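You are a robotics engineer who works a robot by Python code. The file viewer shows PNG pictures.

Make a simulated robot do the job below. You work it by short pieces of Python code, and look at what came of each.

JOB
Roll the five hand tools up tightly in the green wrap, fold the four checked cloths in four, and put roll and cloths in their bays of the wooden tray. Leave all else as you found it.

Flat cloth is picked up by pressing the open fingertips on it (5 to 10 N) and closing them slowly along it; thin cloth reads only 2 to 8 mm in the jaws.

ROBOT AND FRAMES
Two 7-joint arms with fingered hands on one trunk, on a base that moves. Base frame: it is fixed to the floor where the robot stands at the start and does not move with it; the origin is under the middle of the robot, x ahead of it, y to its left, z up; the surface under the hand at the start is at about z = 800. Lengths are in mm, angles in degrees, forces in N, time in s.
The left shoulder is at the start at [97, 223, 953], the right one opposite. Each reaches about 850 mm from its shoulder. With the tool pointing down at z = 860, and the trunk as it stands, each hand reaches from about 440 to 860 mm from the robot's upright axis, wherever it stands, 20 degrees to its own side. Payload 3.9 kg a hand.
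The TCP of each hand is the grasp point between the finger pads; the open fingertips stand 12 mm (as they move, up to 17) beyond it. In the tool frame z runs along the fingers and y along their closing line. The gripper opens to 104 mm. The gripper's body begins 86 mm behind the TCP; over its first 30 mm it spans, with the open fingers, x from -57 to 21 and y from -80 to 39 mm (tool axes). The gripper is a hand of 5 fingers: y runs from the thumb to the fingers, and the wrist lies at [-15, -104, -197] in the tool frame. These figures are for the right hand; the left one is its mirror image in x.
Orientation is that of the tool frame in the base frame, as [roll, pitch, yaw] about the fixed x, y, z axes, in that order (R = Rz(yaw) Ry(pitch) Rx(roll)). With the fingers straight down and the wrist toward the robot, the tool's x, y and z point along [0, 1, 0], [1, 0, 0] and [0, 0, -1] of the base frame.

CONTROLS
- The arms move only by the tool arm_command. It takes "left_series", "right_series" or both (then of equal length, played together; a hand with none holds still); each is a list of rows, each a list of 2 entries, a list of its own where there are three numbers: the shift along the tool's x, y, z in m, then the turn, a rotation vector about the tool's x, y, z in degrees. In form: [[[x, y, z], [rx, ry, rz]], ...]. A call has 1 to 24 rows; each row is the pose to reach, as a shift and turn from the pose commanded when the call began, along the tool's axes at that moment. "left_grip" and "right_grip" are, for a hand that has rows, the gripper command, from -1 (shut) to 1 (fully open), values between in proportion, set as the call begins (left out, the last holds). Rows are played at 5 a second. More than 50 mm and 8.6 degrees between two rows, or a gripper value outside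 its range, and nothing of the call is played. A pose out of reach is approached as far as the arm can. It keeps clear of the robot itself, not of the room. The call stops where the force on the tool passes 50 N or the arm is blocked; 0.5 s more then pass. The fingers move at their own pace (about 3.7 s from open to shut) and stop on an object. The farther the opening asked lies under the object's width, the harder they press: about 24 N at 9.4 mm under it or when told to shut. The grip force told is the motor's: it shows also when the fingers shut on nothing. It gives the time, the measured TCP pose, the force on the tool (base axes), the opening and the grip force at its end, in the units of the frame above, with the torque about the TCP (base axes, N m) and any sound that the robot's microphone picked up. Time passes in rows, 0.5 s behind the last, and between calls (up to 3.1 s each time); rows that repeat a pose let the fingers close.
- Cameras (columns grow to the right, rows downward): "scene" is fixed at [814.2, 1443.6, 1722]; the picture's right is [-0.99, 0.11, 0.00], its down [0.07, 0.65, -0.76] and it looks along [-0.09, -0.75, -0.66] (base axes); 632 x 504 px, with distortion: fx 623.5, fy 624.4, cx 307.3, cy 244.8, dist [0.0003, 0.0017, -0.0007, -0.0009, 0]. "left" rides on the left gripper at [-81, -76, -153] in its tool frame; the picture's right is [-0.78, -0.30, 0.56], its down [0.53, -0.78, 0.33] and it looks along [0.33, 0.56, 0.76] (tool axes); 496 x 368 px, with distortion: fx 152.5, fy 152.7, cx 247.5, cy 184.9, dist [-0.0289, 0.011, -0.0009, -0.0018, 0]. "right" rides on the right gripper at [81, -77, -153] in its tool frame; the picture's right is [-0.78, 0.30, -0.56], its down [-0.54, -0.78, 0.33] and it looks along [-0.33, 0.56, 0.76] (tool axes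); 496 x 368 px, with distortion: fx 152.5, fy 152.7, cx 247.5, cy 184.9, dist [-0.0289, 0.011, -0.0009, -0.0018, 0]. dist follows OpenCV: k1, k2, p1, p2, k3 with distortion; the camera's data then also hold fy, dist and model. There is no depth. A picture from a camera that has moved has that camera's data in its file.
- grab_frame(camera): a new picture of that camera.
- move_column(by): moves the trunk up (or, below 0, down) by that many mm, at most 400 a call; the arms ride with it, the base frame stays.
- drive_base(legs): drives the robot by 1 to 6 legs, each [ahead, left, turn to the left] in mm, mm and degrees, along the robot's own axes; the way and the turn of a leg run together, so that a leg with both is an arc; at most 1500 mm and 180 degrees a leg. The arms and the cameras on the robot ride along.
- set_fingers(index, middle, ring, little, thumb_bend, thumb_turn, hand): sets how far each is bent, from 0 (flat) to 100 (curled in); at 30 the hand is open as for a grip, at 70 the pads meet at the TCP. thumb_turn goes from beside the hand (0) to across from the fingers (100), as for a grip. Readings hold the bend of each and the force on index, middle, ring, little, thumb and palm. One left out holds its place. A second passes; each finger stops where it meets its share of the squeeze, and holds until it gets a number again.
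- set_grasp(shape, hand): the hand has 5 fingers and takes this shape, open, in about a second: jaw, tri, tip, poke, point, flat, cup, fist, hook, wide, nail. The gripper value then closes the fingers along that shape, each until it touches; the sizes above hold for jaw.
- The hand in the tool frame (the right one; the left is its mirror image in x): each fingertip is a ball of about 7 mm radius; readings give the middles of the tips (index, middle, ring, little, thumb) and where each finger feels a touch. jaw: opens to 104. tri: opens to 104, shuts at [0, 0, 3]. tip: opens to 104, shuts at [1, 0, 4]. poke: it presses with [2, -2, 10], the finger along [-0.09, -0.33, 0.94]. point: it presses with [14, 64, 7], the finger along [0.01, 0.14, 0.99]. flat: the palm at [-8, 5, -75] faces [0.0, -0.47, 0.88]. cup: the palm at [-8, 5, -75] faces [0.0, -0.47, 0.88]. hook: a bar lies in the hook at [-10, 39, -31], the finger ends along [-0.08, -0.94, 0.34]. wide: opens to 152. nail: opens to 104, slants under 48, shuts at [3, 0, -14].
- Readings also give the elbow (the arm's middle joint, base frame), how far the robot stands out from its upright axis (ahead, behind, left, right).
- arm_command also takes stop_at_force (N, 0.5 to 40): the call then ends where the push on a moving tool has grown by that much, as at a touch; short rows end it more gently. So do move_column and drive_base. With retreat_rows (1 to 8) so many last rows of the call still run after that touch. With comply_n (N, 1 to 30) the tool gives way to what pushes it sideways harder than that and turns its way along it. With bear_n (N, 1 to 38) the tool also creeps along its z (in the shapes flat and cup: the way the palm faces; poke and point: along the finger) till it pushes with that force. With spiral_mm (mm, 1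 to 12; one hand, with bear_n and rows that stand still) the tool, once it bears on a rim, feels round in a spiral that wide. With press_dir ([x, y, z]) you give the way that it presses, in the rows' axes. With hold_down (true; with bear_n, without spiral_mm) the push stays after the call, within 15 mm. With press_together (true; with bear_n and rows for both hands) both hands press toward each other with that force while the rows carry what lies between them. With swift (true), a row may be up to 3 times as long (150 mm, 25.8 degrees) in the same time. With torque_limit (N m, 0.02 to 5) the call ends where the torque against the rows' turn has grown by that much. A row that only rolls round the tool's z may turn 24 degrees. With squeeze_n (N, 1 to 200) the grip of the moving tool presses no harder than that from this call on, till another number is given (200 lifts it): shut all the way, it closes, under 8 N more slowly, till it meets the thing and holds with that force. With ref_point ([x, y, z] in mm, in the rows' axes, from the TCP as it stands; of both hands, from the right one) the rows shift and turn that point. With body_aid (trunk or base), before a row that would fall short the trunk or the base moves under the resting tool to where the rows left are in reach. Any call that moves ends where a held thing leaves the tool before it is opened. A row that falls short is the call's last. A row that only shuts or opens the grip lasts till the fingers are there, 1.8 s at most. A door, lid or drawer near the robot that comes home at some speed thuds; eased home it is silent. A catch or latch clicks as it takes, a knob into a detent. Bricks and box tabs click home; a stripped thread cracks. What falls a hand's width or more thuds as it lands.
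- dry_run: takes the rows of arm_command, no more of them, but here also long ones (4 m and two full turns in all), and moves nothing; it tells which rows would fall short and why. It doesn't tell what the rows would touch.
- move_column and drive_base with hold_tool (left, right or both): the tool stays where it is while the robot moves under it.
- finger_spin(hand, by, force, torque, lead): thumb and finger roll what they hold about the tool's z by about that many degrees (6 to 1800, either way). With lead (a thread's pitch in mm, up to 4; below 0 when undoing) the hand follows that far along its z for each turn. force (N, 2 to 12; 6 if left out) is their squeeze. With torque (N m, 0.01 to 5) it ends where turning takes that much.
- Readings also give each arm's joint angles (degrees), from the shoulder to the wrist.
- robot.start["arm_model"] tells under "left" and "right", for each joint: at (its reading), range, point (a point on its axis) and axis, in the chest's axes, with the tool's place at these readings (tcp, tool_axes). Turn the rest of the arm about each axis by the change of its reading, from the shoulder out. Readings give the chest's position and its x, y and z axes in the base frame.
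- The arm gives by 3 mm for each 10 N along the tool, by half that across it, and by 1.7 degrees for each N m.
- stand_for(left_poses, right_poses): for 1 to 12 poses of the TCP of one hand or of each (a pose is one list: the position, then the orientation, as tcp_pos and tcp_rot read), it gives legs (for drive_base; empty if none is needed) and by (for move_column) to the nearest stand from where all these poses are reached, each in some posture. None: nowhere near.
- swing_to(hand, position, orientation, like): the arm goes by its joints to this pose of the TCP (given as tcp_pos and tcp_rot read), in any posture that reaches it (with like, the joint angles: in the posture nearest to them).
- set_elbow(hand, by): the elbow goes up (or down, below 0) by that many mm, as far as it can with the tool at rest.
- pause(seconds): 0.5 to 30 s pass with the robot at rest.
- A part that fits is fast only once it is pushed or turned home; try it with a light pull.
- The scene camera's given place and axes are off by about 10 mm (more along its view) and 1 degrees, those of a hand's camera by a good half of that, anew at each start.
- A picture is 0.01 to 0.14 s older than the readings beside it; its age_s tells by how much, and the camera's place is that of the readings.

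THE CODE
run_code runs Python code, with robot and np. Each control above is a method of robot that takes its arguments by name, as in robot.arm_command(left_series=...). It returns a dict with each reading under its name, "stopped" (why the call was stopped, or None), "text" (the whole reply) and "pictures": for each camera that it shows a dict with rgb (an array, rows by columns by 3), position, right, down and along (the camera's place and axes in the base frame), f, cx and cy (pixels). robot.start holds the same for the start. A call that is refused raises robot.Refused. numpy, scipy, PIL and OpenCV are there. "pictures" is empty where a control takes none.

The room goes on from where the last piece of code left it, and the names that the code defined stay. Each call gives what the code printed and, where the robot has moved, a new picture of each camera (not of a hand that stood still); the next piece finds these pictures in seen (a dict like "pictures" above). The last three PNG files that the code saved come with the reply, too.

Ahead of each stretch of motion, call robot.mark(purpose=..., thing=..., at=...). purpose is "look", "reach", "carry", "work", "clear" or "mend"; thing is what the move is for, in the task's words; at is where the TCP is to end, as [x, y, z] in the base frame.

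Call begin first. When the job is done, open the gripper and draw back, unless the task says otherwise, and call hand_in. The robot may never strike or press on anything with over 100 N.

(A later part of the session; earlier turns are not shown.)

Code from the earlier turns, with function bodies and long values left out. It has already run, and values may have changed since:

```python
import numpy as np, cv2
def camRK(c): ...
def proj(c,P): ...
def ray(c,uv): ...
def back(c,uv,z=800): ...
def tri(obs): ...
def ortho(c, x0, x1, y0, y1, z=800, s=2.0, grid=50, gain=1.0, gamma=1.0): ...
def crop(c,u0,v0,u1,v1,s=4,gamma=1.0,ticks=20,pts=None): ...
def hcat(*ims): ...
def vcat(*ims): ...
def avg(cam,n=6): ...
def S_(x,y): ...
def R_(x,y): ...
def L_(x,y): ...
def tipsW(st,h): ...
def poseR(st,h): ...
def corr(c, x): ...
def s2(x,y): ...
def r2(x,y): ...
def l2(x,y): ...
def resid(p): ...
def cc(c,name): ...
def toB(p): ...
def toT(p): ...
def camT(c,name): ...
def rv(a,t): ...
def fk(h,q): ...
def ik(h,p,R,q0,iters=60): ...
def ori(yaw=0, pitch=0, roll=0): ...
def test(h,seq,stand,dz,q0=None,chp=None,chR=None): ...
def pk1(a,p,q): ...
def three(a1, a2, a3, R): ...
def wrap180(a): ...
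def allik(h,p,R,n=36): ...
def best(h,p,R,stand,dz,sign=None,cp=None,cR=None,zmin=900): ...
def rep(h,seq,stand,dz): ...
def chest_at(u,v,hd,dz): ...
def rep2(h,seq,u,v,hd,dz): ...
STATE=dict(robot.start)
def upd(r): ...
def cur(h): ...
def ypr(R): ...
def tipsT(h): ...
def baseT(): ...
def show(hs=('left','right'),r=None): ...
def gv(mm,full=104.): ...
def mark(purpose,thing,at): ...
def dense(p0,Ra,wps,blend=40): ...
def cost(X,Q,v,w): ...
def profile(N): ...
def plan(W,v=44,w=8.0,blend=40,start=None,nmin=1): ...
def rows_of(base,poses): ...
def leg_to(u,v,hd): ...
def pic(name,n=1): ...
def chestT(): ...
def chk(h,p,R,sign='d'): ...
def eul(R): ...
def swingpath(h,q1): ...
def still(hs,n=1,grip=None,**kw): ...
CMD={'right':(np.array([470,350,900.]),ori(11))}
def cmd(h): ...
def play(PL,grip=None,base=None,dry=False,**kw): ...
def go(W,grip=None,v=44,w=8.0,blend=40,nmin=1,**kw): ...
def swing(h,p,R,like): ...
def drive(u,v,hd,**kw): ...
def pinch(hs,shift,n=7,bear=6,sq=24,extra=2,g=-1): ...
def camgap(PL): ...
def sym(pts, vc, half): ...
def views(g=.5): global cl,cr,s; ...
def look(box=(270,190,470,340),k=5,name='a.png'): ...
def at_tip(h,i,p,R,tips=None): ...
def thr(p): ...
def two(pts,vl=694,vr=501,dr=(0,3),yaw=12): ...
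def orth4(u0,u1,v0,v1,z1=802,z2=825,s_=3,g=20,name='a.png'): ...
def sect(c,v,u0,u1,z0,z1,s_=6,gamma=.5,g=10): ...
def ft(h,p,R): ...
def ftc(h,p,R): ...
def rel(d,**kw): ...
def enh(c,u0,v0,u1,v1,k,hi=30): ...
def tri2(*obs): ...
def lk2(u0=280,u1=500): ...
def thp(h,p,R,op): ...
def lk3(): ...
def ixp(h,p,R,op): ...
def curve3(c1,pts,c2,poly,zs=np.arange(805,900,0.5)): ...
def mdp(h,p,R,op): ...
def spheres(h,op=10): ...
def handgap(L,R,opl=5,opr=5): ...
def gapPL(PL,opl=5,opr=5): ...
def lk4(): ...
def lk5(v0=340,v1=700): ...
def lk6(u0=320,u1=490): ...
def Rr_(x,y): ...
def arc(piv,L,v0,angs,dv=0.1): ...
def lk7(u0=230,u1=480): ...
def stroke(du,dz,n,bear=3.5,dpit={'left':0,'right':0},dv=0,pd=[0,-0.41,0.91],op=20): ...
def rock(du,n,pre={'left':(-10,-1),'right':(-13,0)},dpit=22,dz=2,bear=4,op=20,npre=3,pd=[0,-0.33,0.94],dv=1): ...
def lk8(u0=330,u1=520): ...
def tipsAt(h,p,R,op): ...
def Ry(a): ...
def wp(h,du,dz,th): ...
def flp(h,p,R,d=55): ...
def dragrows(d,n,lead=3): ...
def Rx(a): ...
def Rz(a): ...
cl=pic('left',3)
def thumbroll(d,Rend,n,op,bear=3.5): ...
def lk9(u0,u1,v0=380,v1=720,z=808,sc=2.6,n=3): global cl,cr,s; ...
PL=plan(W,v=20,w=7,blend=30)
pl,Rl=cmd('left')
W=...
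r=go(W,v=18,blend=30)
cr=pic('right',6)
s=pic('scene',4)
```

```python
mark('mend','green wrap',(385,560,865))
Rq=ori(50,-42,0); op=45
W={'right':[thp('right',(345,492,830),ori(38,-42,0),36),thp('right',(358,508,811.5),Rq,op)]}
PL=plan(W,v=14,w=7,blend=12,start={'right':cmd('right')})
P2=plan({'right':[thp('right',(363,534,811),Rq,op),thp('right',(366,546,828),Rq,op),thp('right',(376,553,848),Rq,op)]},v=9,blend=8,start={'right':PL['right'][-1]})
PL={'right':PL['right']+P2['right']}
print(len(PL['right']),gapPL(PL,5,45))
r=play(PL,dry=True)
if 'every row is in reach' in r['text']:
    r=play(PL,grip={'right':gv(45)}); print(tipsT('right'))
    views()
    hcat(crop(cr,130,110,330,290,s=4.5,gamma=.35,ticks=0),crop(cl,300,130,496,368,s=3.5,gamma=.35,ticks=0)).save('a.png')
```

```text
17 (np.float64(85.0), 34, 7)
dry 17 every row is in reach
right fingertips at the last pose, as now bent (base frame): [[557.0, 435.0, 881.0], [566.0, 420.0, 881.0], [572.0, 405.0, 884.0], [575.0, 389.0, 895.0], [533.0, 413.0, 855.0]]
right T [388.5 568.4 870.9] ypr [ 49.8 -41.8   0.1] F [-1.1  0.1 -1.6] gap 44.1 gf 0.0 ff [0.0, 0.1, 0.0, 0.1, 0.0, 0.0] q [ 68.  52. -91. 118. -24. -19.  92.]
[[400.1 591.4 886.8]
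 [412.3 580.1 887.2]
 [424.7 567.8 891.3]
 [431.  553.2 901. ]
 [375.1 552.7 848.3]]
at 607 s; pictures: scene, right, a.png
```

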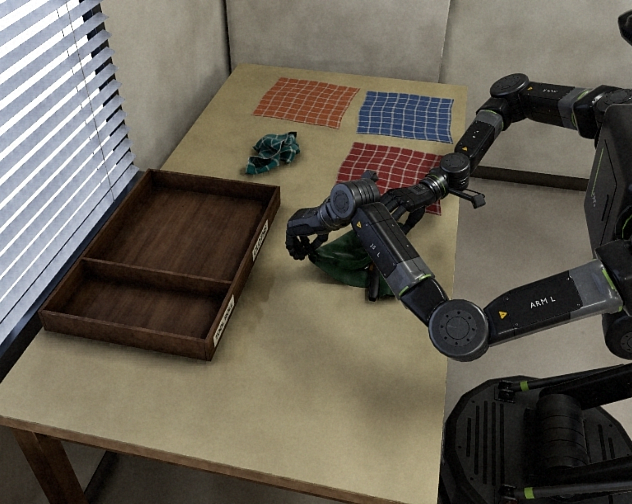

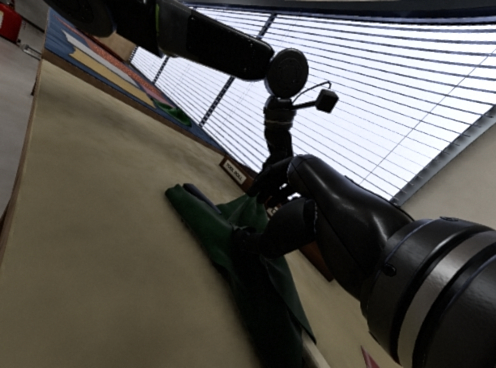

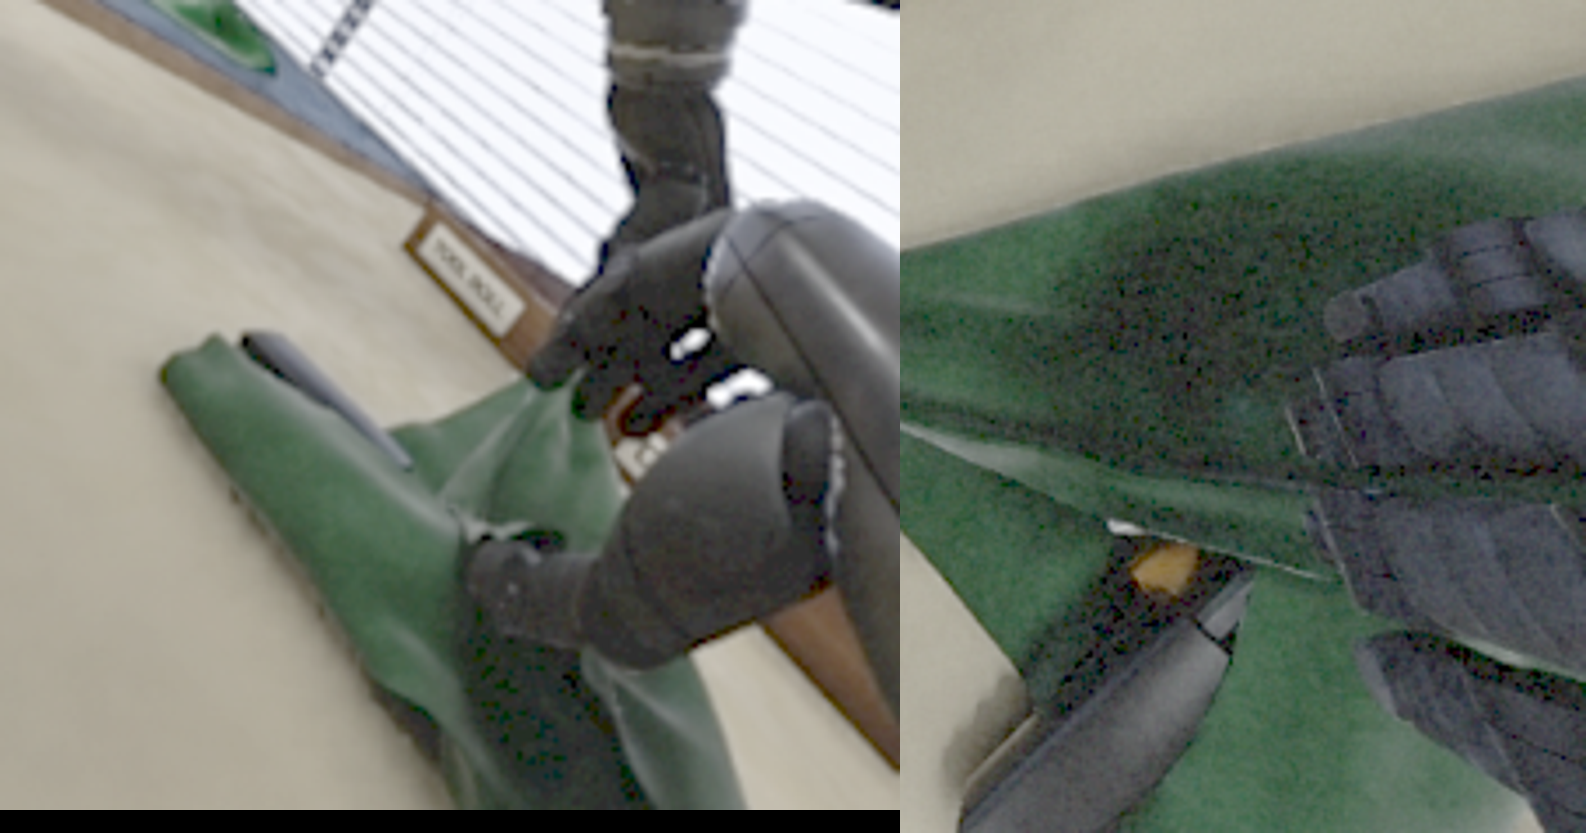

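```python
p,R=cmd('right')
d=np.array([16,12,0.])
rows=[(p+d*f,R) for f in (.3,.7,1.)]
rows+=[(p+d-R[:,1]*22*min(1,(i+1)/7),R) for i in range(8)]
r=play({'right':rows},grip={'right':-1},squeeze_n=14); print(tipsT('right'),STATE['right_fingertips'])
views()
hcat(crop(cr,130,110,330,290,s=4.5,gamma=.35,ticks=0),crop(cl,300,130,496,368,s=3.5,gamma=.35,ticks=0)).save('a.png')
```

```text
right T [394.  568.4 856. ] ypr [ 49.8 -41.8   0.1] F [-1.2  0.1 -1.4] gap 0.0 gf 13.9 ff [0.0, 0.1, 0.0, 0.0, 0.0, 0.1] q [ 64.  51. -88. 116. -26. -17.  92.]
[[393.  575.  854.6]
 [405.1 563.9 853.6]
 [415.6 549.6 856. ]
 [421.5 535.5 865.3]
 [392.1 566.6 849.2]] [[5.1, 2.3, 4.0], [-11.3, 1.2, 4.2], [-28.6, -0.3, -0.4], [-42.2, 0.7, -12.0], [0.3, -6.5, 3.3]]
at 610 s; pictures: scene, right, a.png
```

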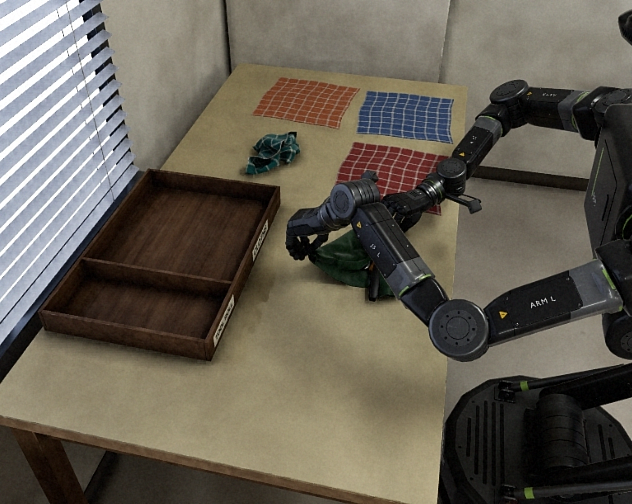

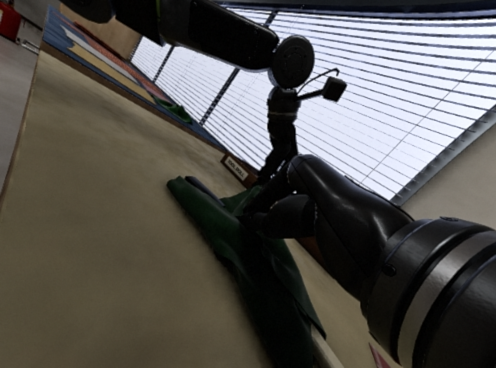

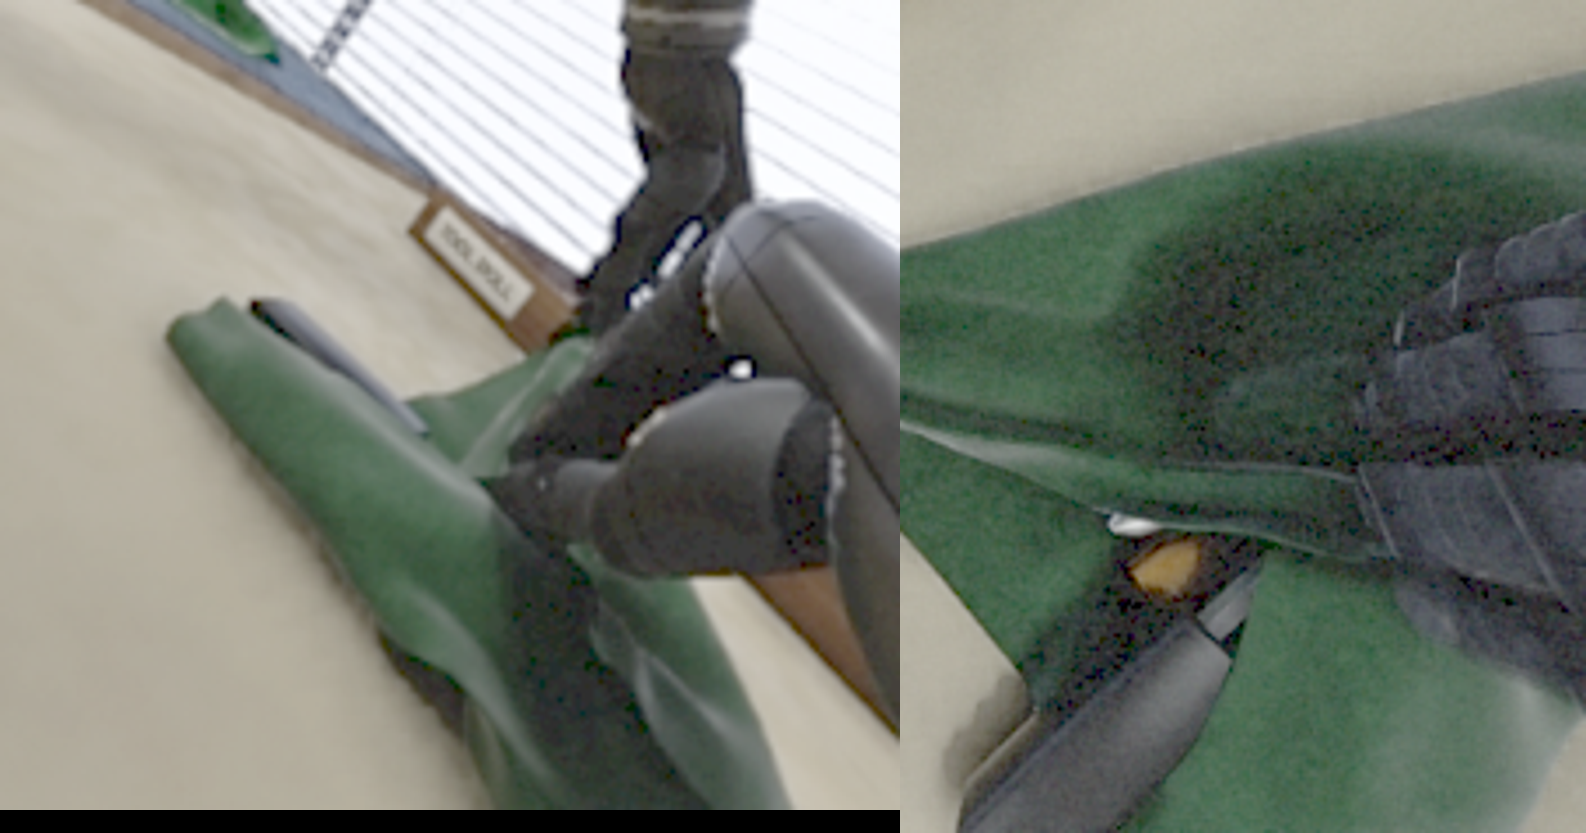

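```python
mark('mend','green wrap',(556,440,830))
pl,Rl=cmd('left'); pr,Rq=cmd('right')
W={'right':[(np.array([425,540,885.]),ori(45,-38,0)),(np.array([485,490,888.]),ori(32,-26,0)),(np.array([535,455,858.]),ori(20,-16,0)),(np.array([552,442,832.]),ori(15,-12,2))],
   'left':[(np.array([552,655,866.]),Rl),(np.array([572,655,832.]),Rl)]}
PL=plan(W,v=22,w=7,blend=30,start={h:cmd(h) for h in W})
print(len(PL['left']),gapPL(PL))
if gapPL(PL)[0]>15:
    r=play(PL); print(STATE['left_fingertips'],STATE['right_fingertips'])
    lk9(330,600)
```

```text
12 (np.float64(78.9), 34, 3)
STOPPED: stopped in row 11 (left hand): the held thing left the tool; the commanded pose is now the measured one
right T [544.  447.8 843.7] ypr [ 17.2 -13.9   1.1] F [-0.3 -0.3 -0.5] gap 0.0 gf 14.3 ff [0.0, 0.0, 0.0, 0.1, 0.1, 0.0] q [ 106.   36. -126.   91.   38.  -28.   80.]
left T [568.2 655.4 834.6] ypr [-18.2  -2.   -3.9] F [0.1 0.1 0.1] gap 0.0 gf 13.4 ff [0.0, 0.0, 0.0, 0.1, 0.0, 0.1] q [ 65.  15. -51.  70.  40. -67.  23.]
[[-5.7, 4.8, 4.4], [11.2, 6.2, 3.1], [28.2, 2.7, 0.2], [42.8, 4.5, -13.2], [0.8, -4.5, 3.2]] [[3.4, 1.9, 4.4], [-9.6, 0.0, 4.5], [-28.6, -0.3, -0.4], [-42.2, 0.7, -12.0], [-0.4, -6.3, 3.8]]
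at 613 s; pictures: scene, right, left, a.png
```

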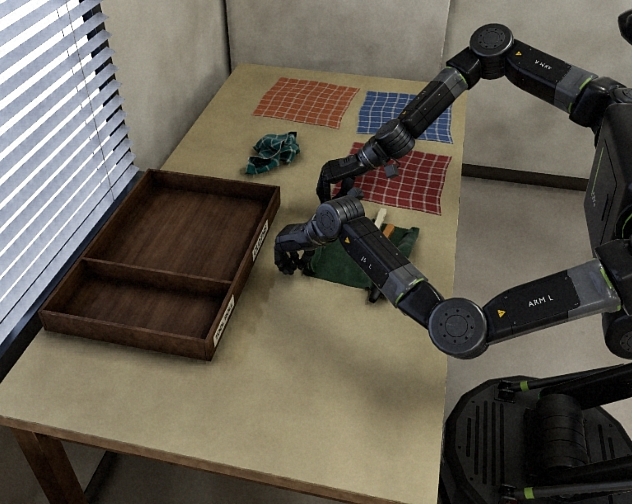

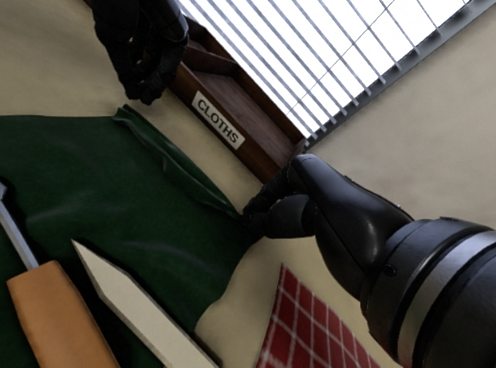

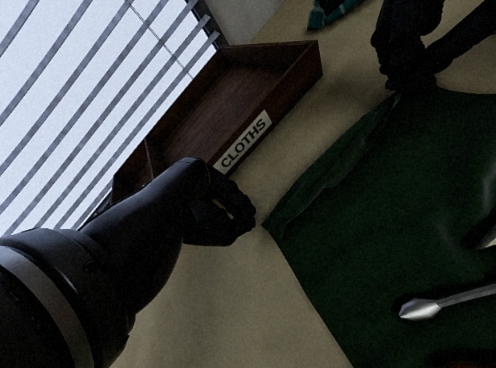

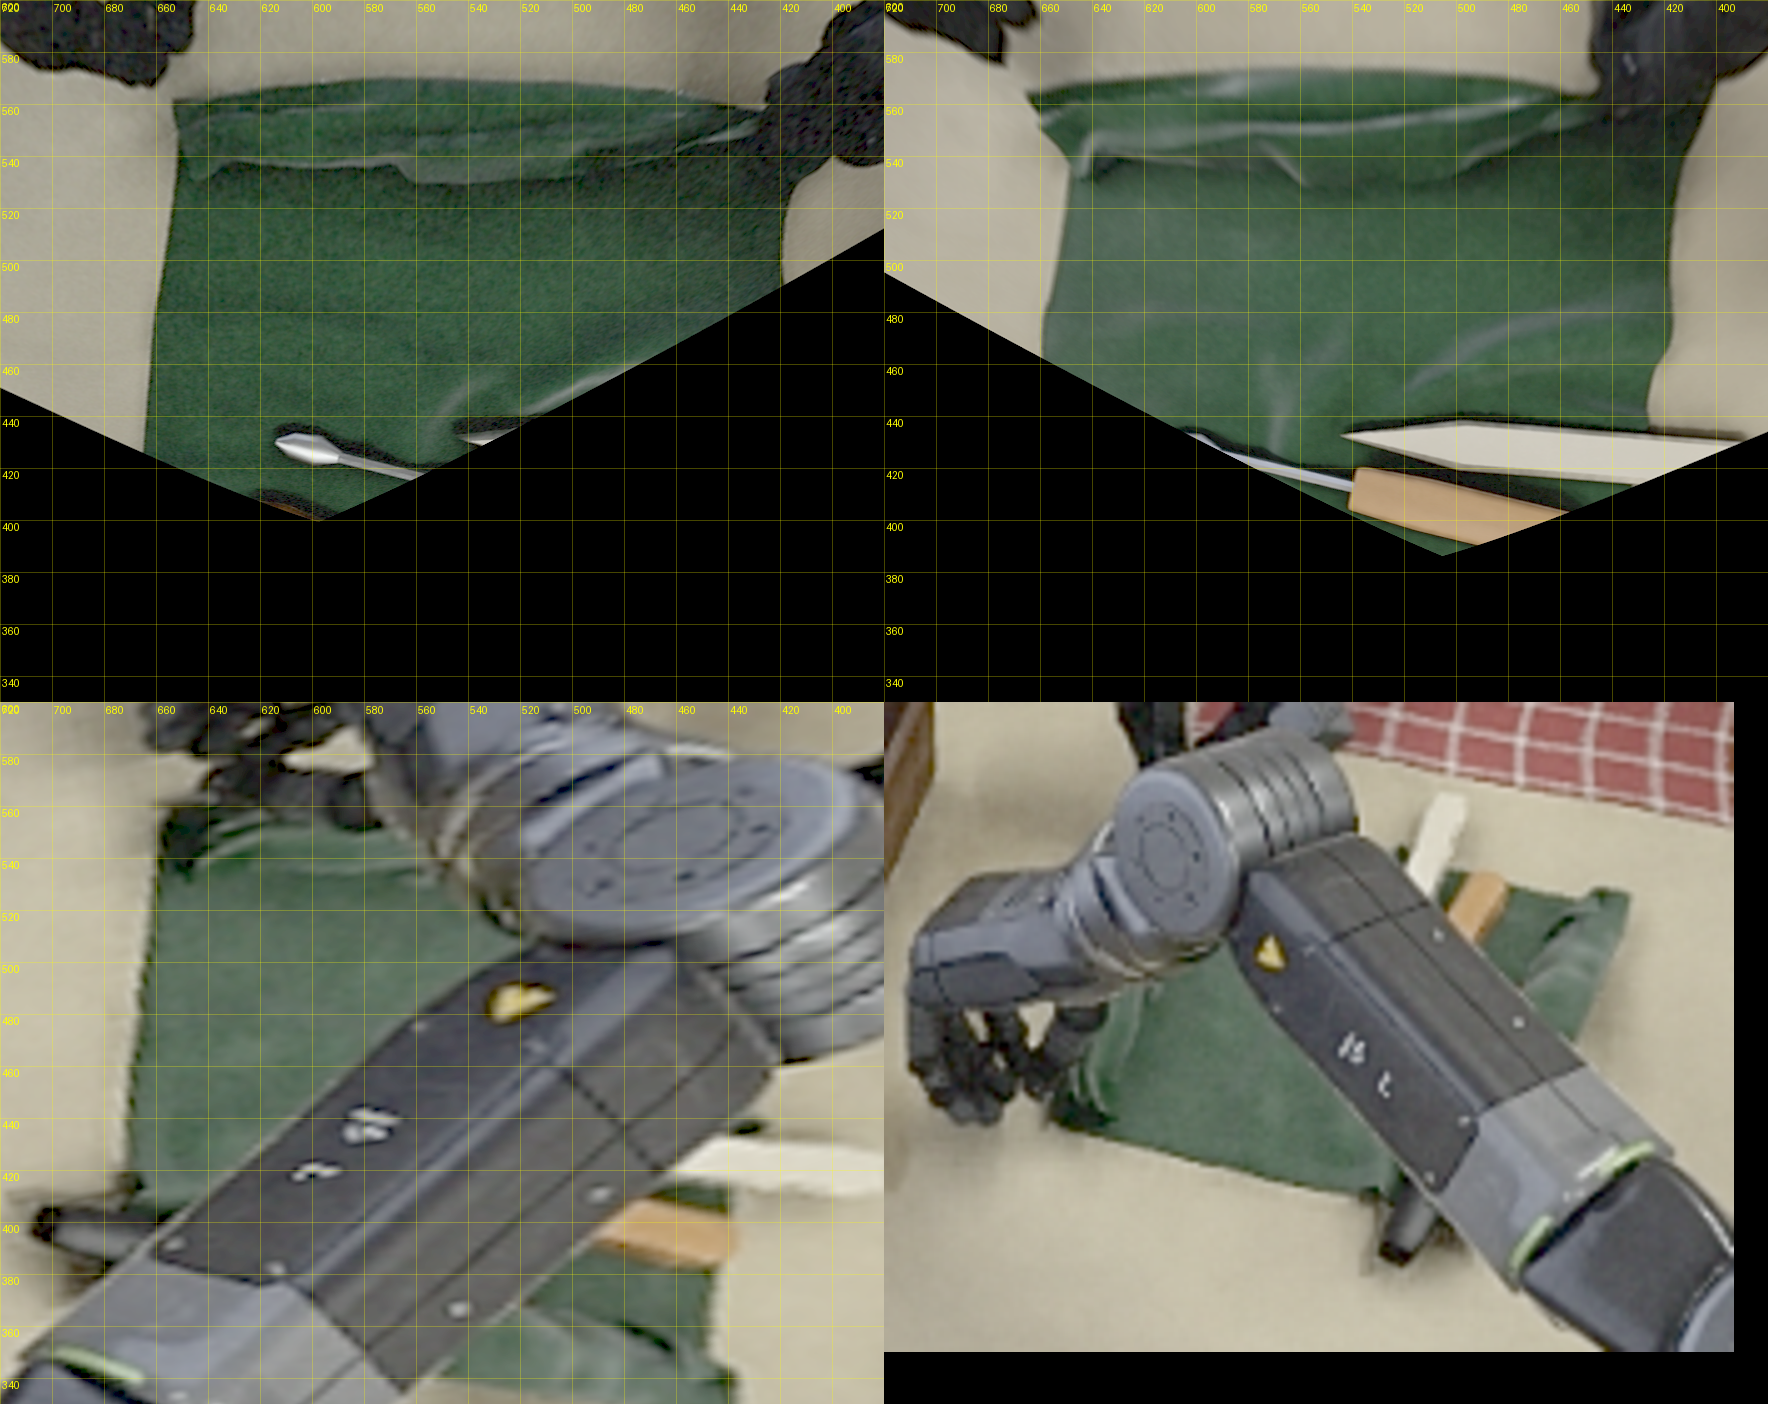

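```python
mark('mend','green wrap',(565,438,822))
CMD.clear()
pl,Rl=cur('left'); pr,Rq=cur('right')
r=go({'right':[(np.array([566,436,822.]),ori(14,-8,2))],'left':[(pl+np.array([-8,4,25]),Rl)]},v=12)
pl,Rl=cmd('left'); pr,Rq=cmd('right')
PL={'right':[(pr+np.array([1.5*i,0,0]),Rq) for i in range(1,4)],'left':[(pl+np.array([-10*i,4*i,5*i]),Rl) for i in range(1,4)]}
P2=plan({'right':[(pr+np.array([6,-6,35]),Rq),(np.array([500,400,900.]),ori(18,-8,6)),(np.array([440,400,905.]),ori(20,-10,8))],
         'left':[(np.array([480,700,895.]),ori(-20,-8,-6)),(np.array([430,715,900.]),ori(-22,-10,-8))]},v=30,blend=30,start={h:PL[h][-1] for h in PL})
r=play({h:PL[h]+P2[h] for h in PL},grip={'left':gv(40),'right':gv(40)})
lk9(300,610,370,730,sc=2.45)
```

```text
right T [565.6 435.6 822.3] ypr [14.  -8.1  1.9] F [-0.3 -0.3 -0.1] gap 0.0 gf 13.8 ff [0.0, 0.0, 0.0, 0.0, 0.0, 0.1] q [ 103.   32. -125.   81.   57.  -26.   65.]
left T [560.8 659.1 860.1] ypr [-18.2  -1.9  -3.9] F [-0.1  0.3 -0.1] gap 0.0 gf 2.8 ff [0.0, 0.0, 0.1, 0.0, 0.0, 0.1] q [ 66.  17. -50.  74.  41. -70.  25.]
right T [439.2 400.3 905.3] ypr [ 20.  -10.1   7.8] F [-0.2 -0.4 -0.3] gap 39.2 gf 0.0 ff [0.0, 0.1, 0.0, 0.0, 0.0, 0.1] q [ 116.   59. -123.  113.   61.  -31.   55.]
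left T [430.2 714.4 900.7] ypr [-22.   -9.9  -8. ] F [ 0.1 -0.1  0.2] gap 39.5 gf 0.1 ff [0.0, 0.0, 0.1, 0.0, 0.0, 0.0] q [ 51.  39. -41. 115.  46. -73.  33.]
at 618 s; pictures: scene, right, left, a.png
```

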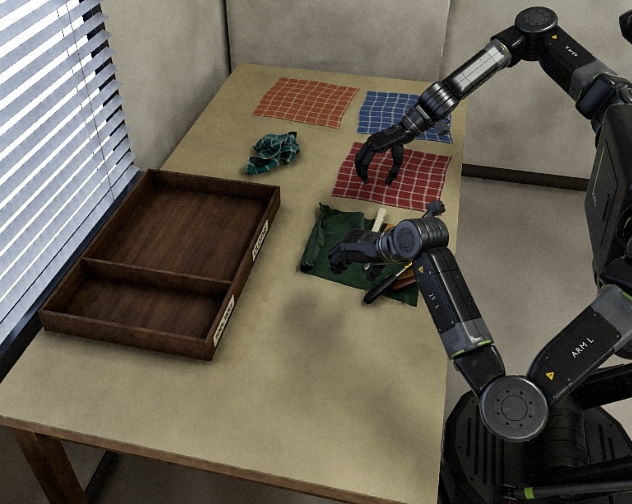

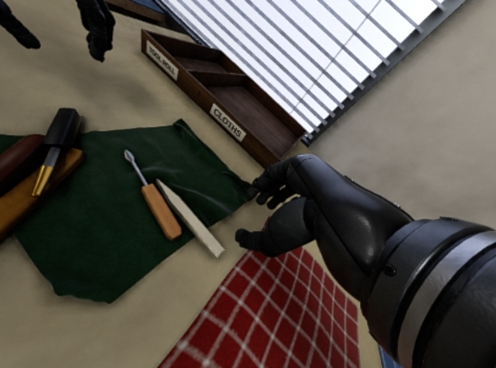

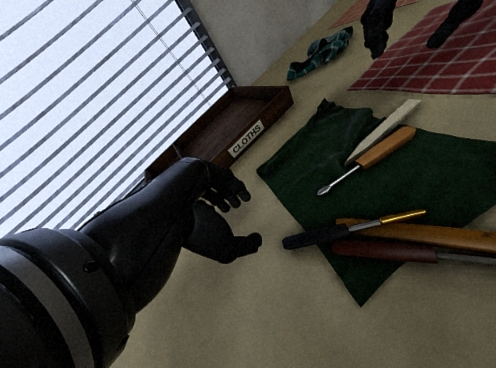

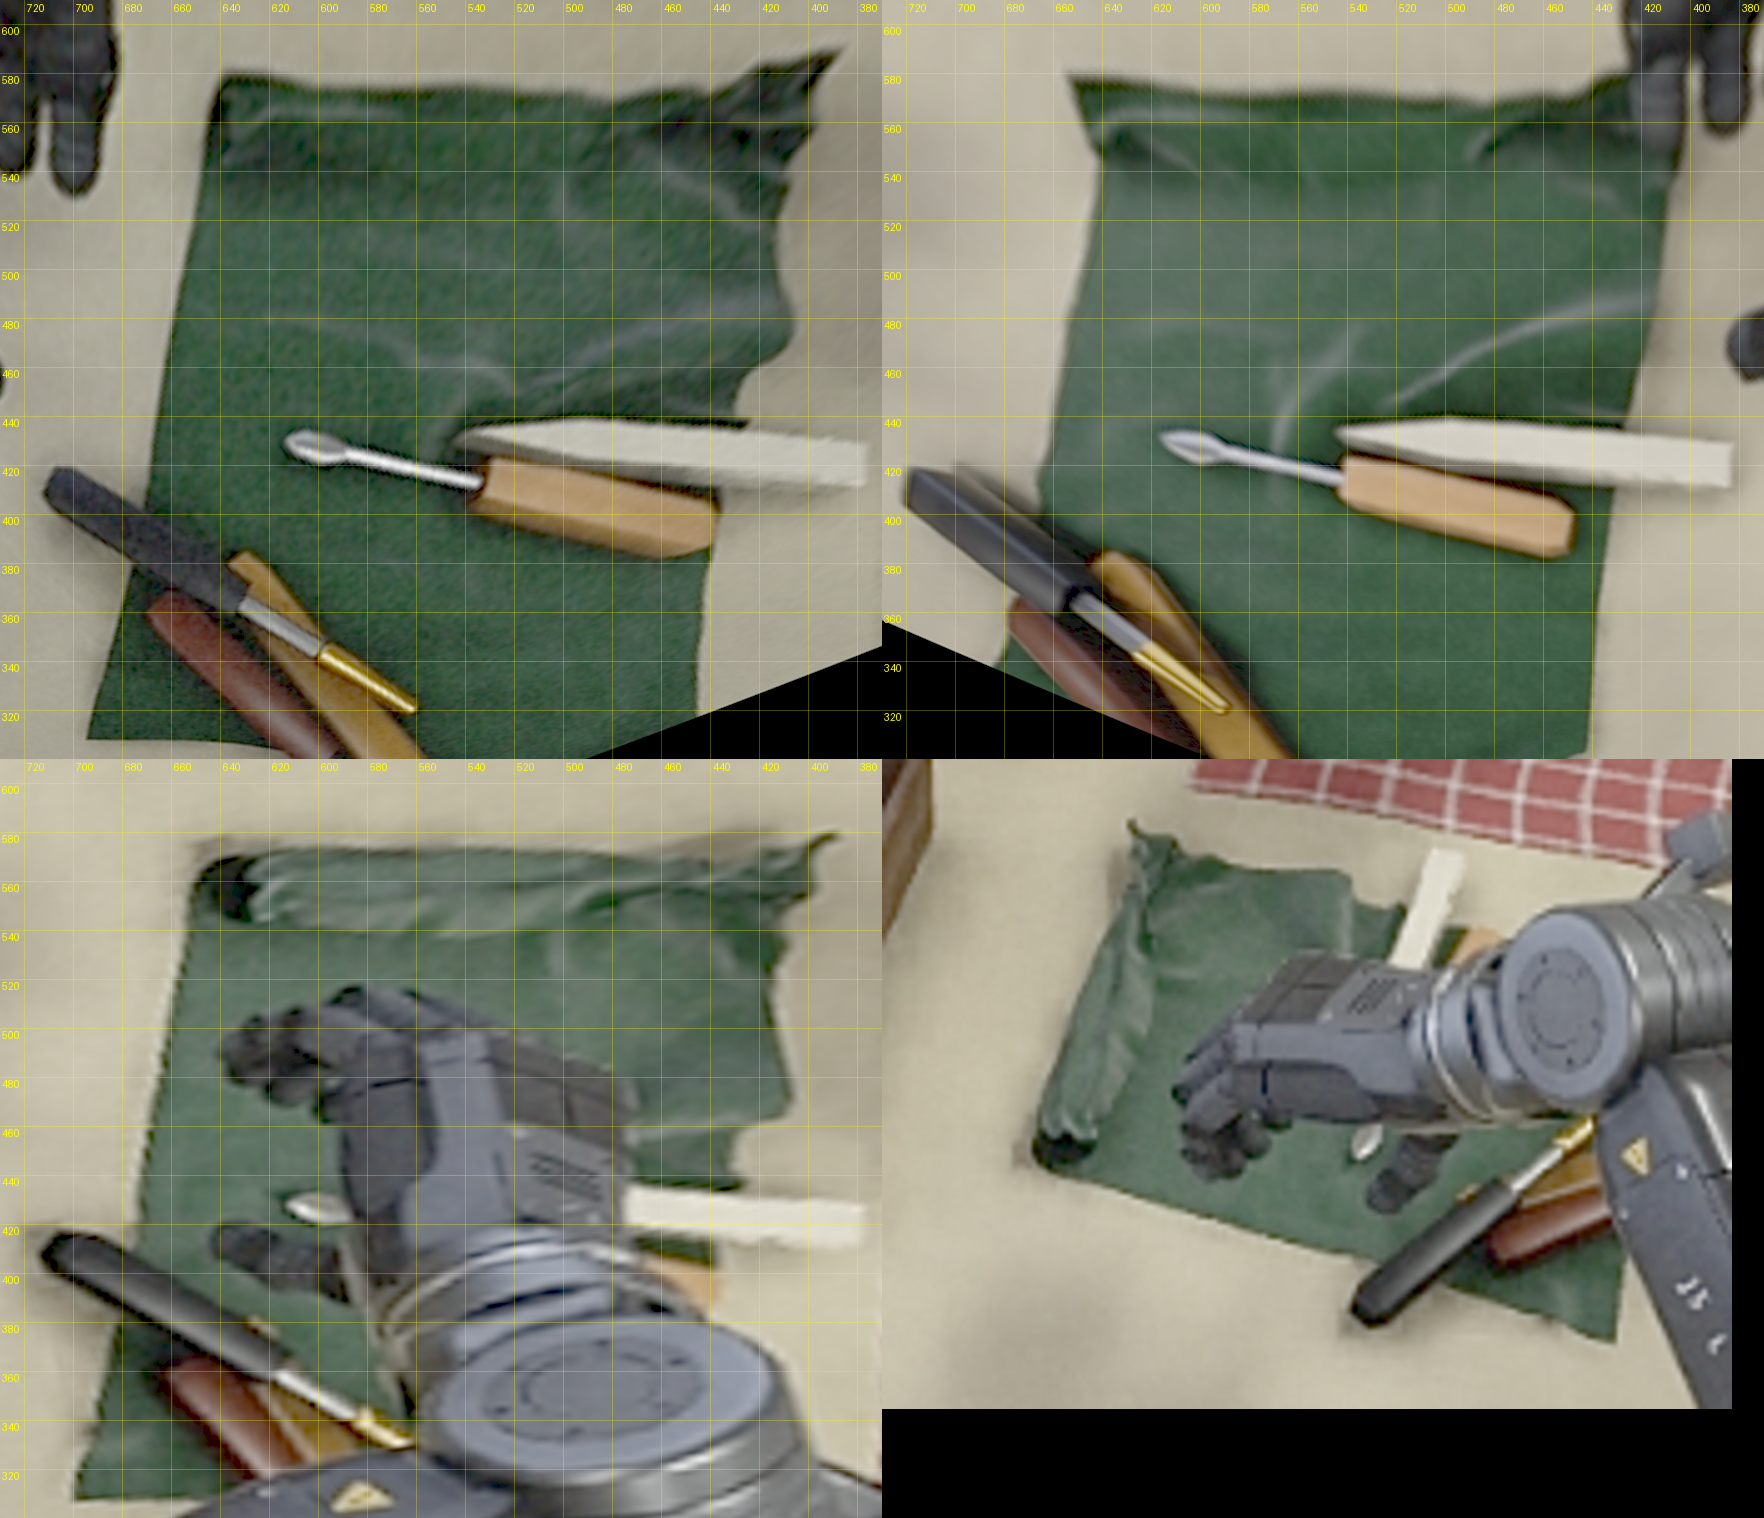

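```python
cl=pic('left',4); cr=pic('right',4); s=pic('scene',4)
vcat(hcat(ortho(cl,215,460,400,740,z=810,s=2.7,gamma=.45,grid=20),ortho(s,215,460,400,740,z=810,s=2.7,gamma=.45,grid=20)),hcat(crop(cl,256,150,496,340,s=3.8,gamma=.42,ticks=0),crop(cr,0,90,240,280,s=3.8,gamma=.42,ticks=0))).save('a.png')
print(STATE['text'][-600:])
```

```text
gertips: [[5.3, 27.1, 3.9], [-10.5, 26.6, 4.6], [-27.8, 27.8, -0.5], [-43.5, 29.5, -12.1], [0.5, -27.8, 2.9]]
right_joint angles: [115.8, 58.6, -123.2, 112.8, 61.0, -30.6, 55.0]
right_elbow: [151.0, 62.0, 1170.9]
left joints allow a turn about the tool's z of: [200.0, -60.0]
right joints allow a turn about the tool's z of: [170.0, -10.0]
trunk travel left (down, up): [-235.0, 156.0]
robot x, y, heading: [100.4, 597.1, -18.0]
stands out: [590.0, 400.0, 500.0, 570.0]
chest position: [99.1, 597.7, 1119.2]
chest axes: [[0.9472, -0.3077, -0.0904], [0.309, 0.9511, 0.0004], [0.0859, -0.0284, 0.9959]]
at 620 s; pictures: a.png
```

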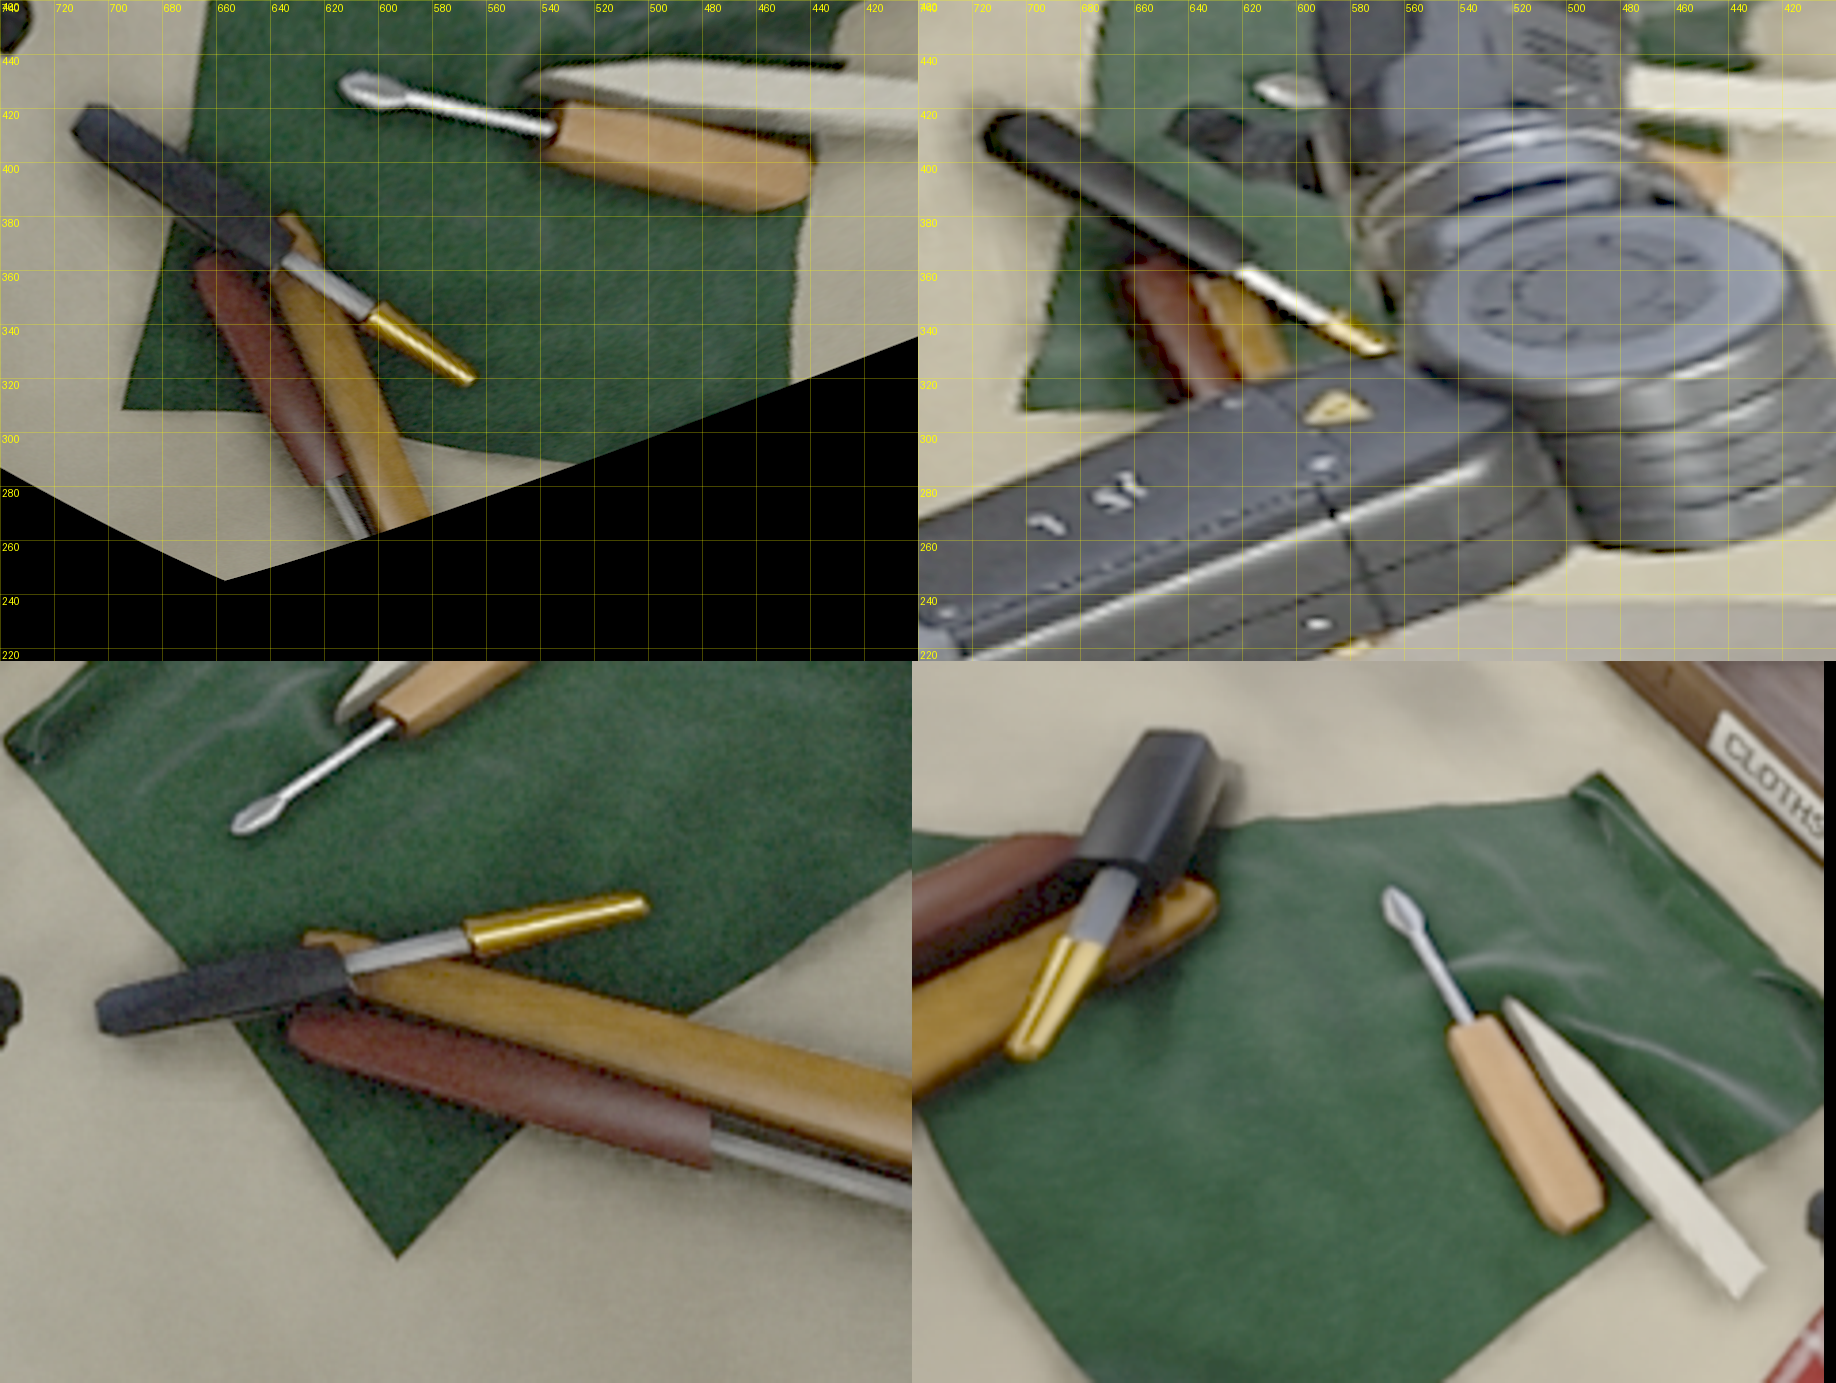

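```python
cl=pic('left',4); cr=pic('right',4); s=pic('scene',4)
vcat(hcat(ortho(cl,215,460,400,740,z=810,s=2.7,gamma=.45,grid=20),ortho(cr,215,460,400,740,z=810,s=2.7,gamma=.45,grid=20))).save('a.png')
```

```text
at 620 s; pictures: a.png
```

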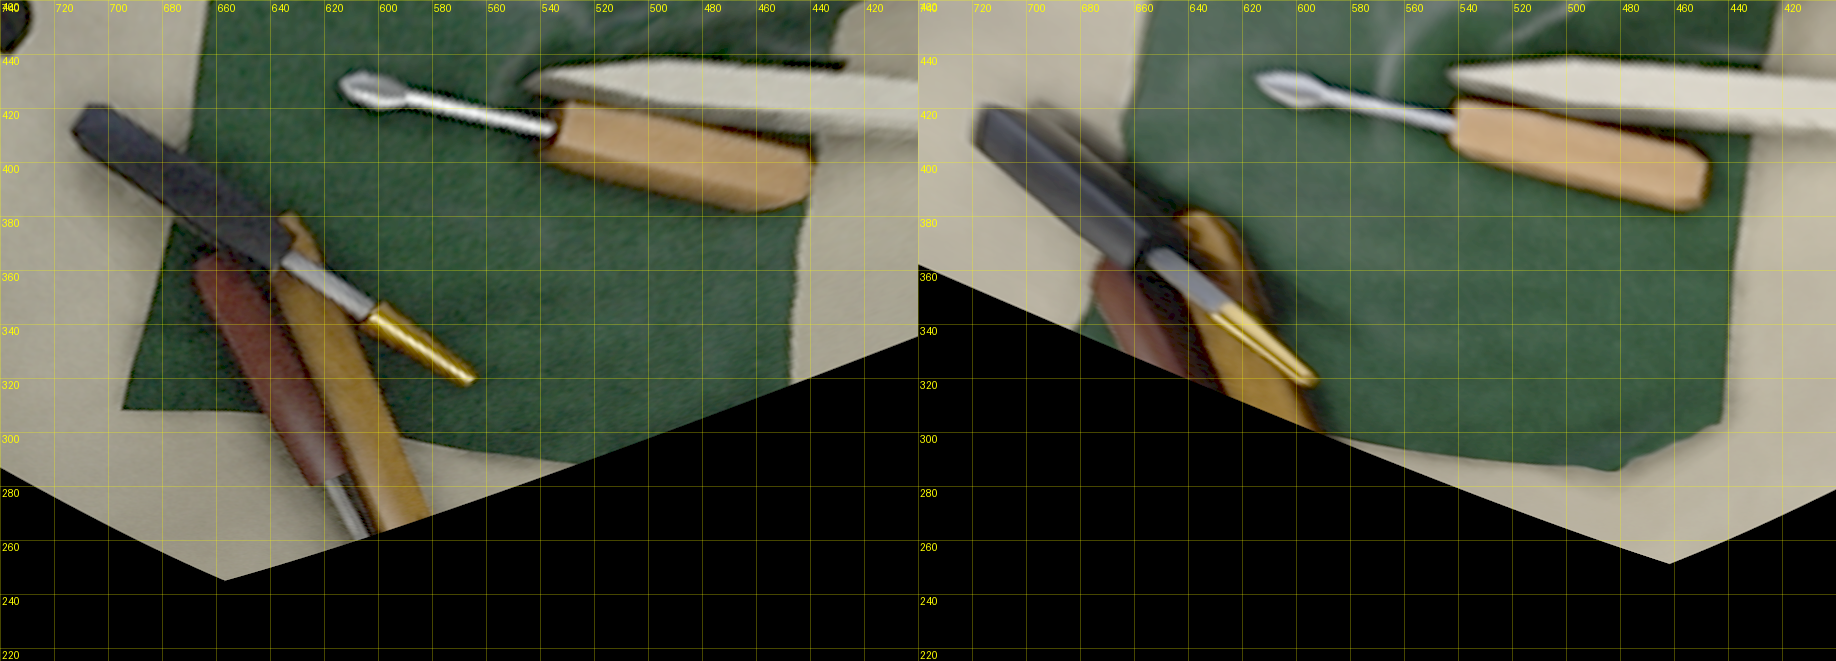

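```python
vcat(hcat(ortho(cl,300,440,560,740,z=820,s=5,gamma=.42,grid=20),ortho(s,300,440,560,740,z=820,s=5,gamma=.42,grid=20)),
     hcat(ortho(cr,370,470,370,550,z=809,s=5,gamma=.5,grid=20),ortho(cl,370,470,370,550,z=809,s=5,gamma=.5,grid=20)),
     hcat(crop(cr,160,105,270,215,s=6,gamma=.35,ticks=0),crop(s,290,195,350,285,s=7.3,gamma=.4,ticks=0),crop(cl,245,85,365,195,s=6,gamma=.35,ticks=0))).save('a.png')
```

```text
at 620 s; pictures: a.png
```

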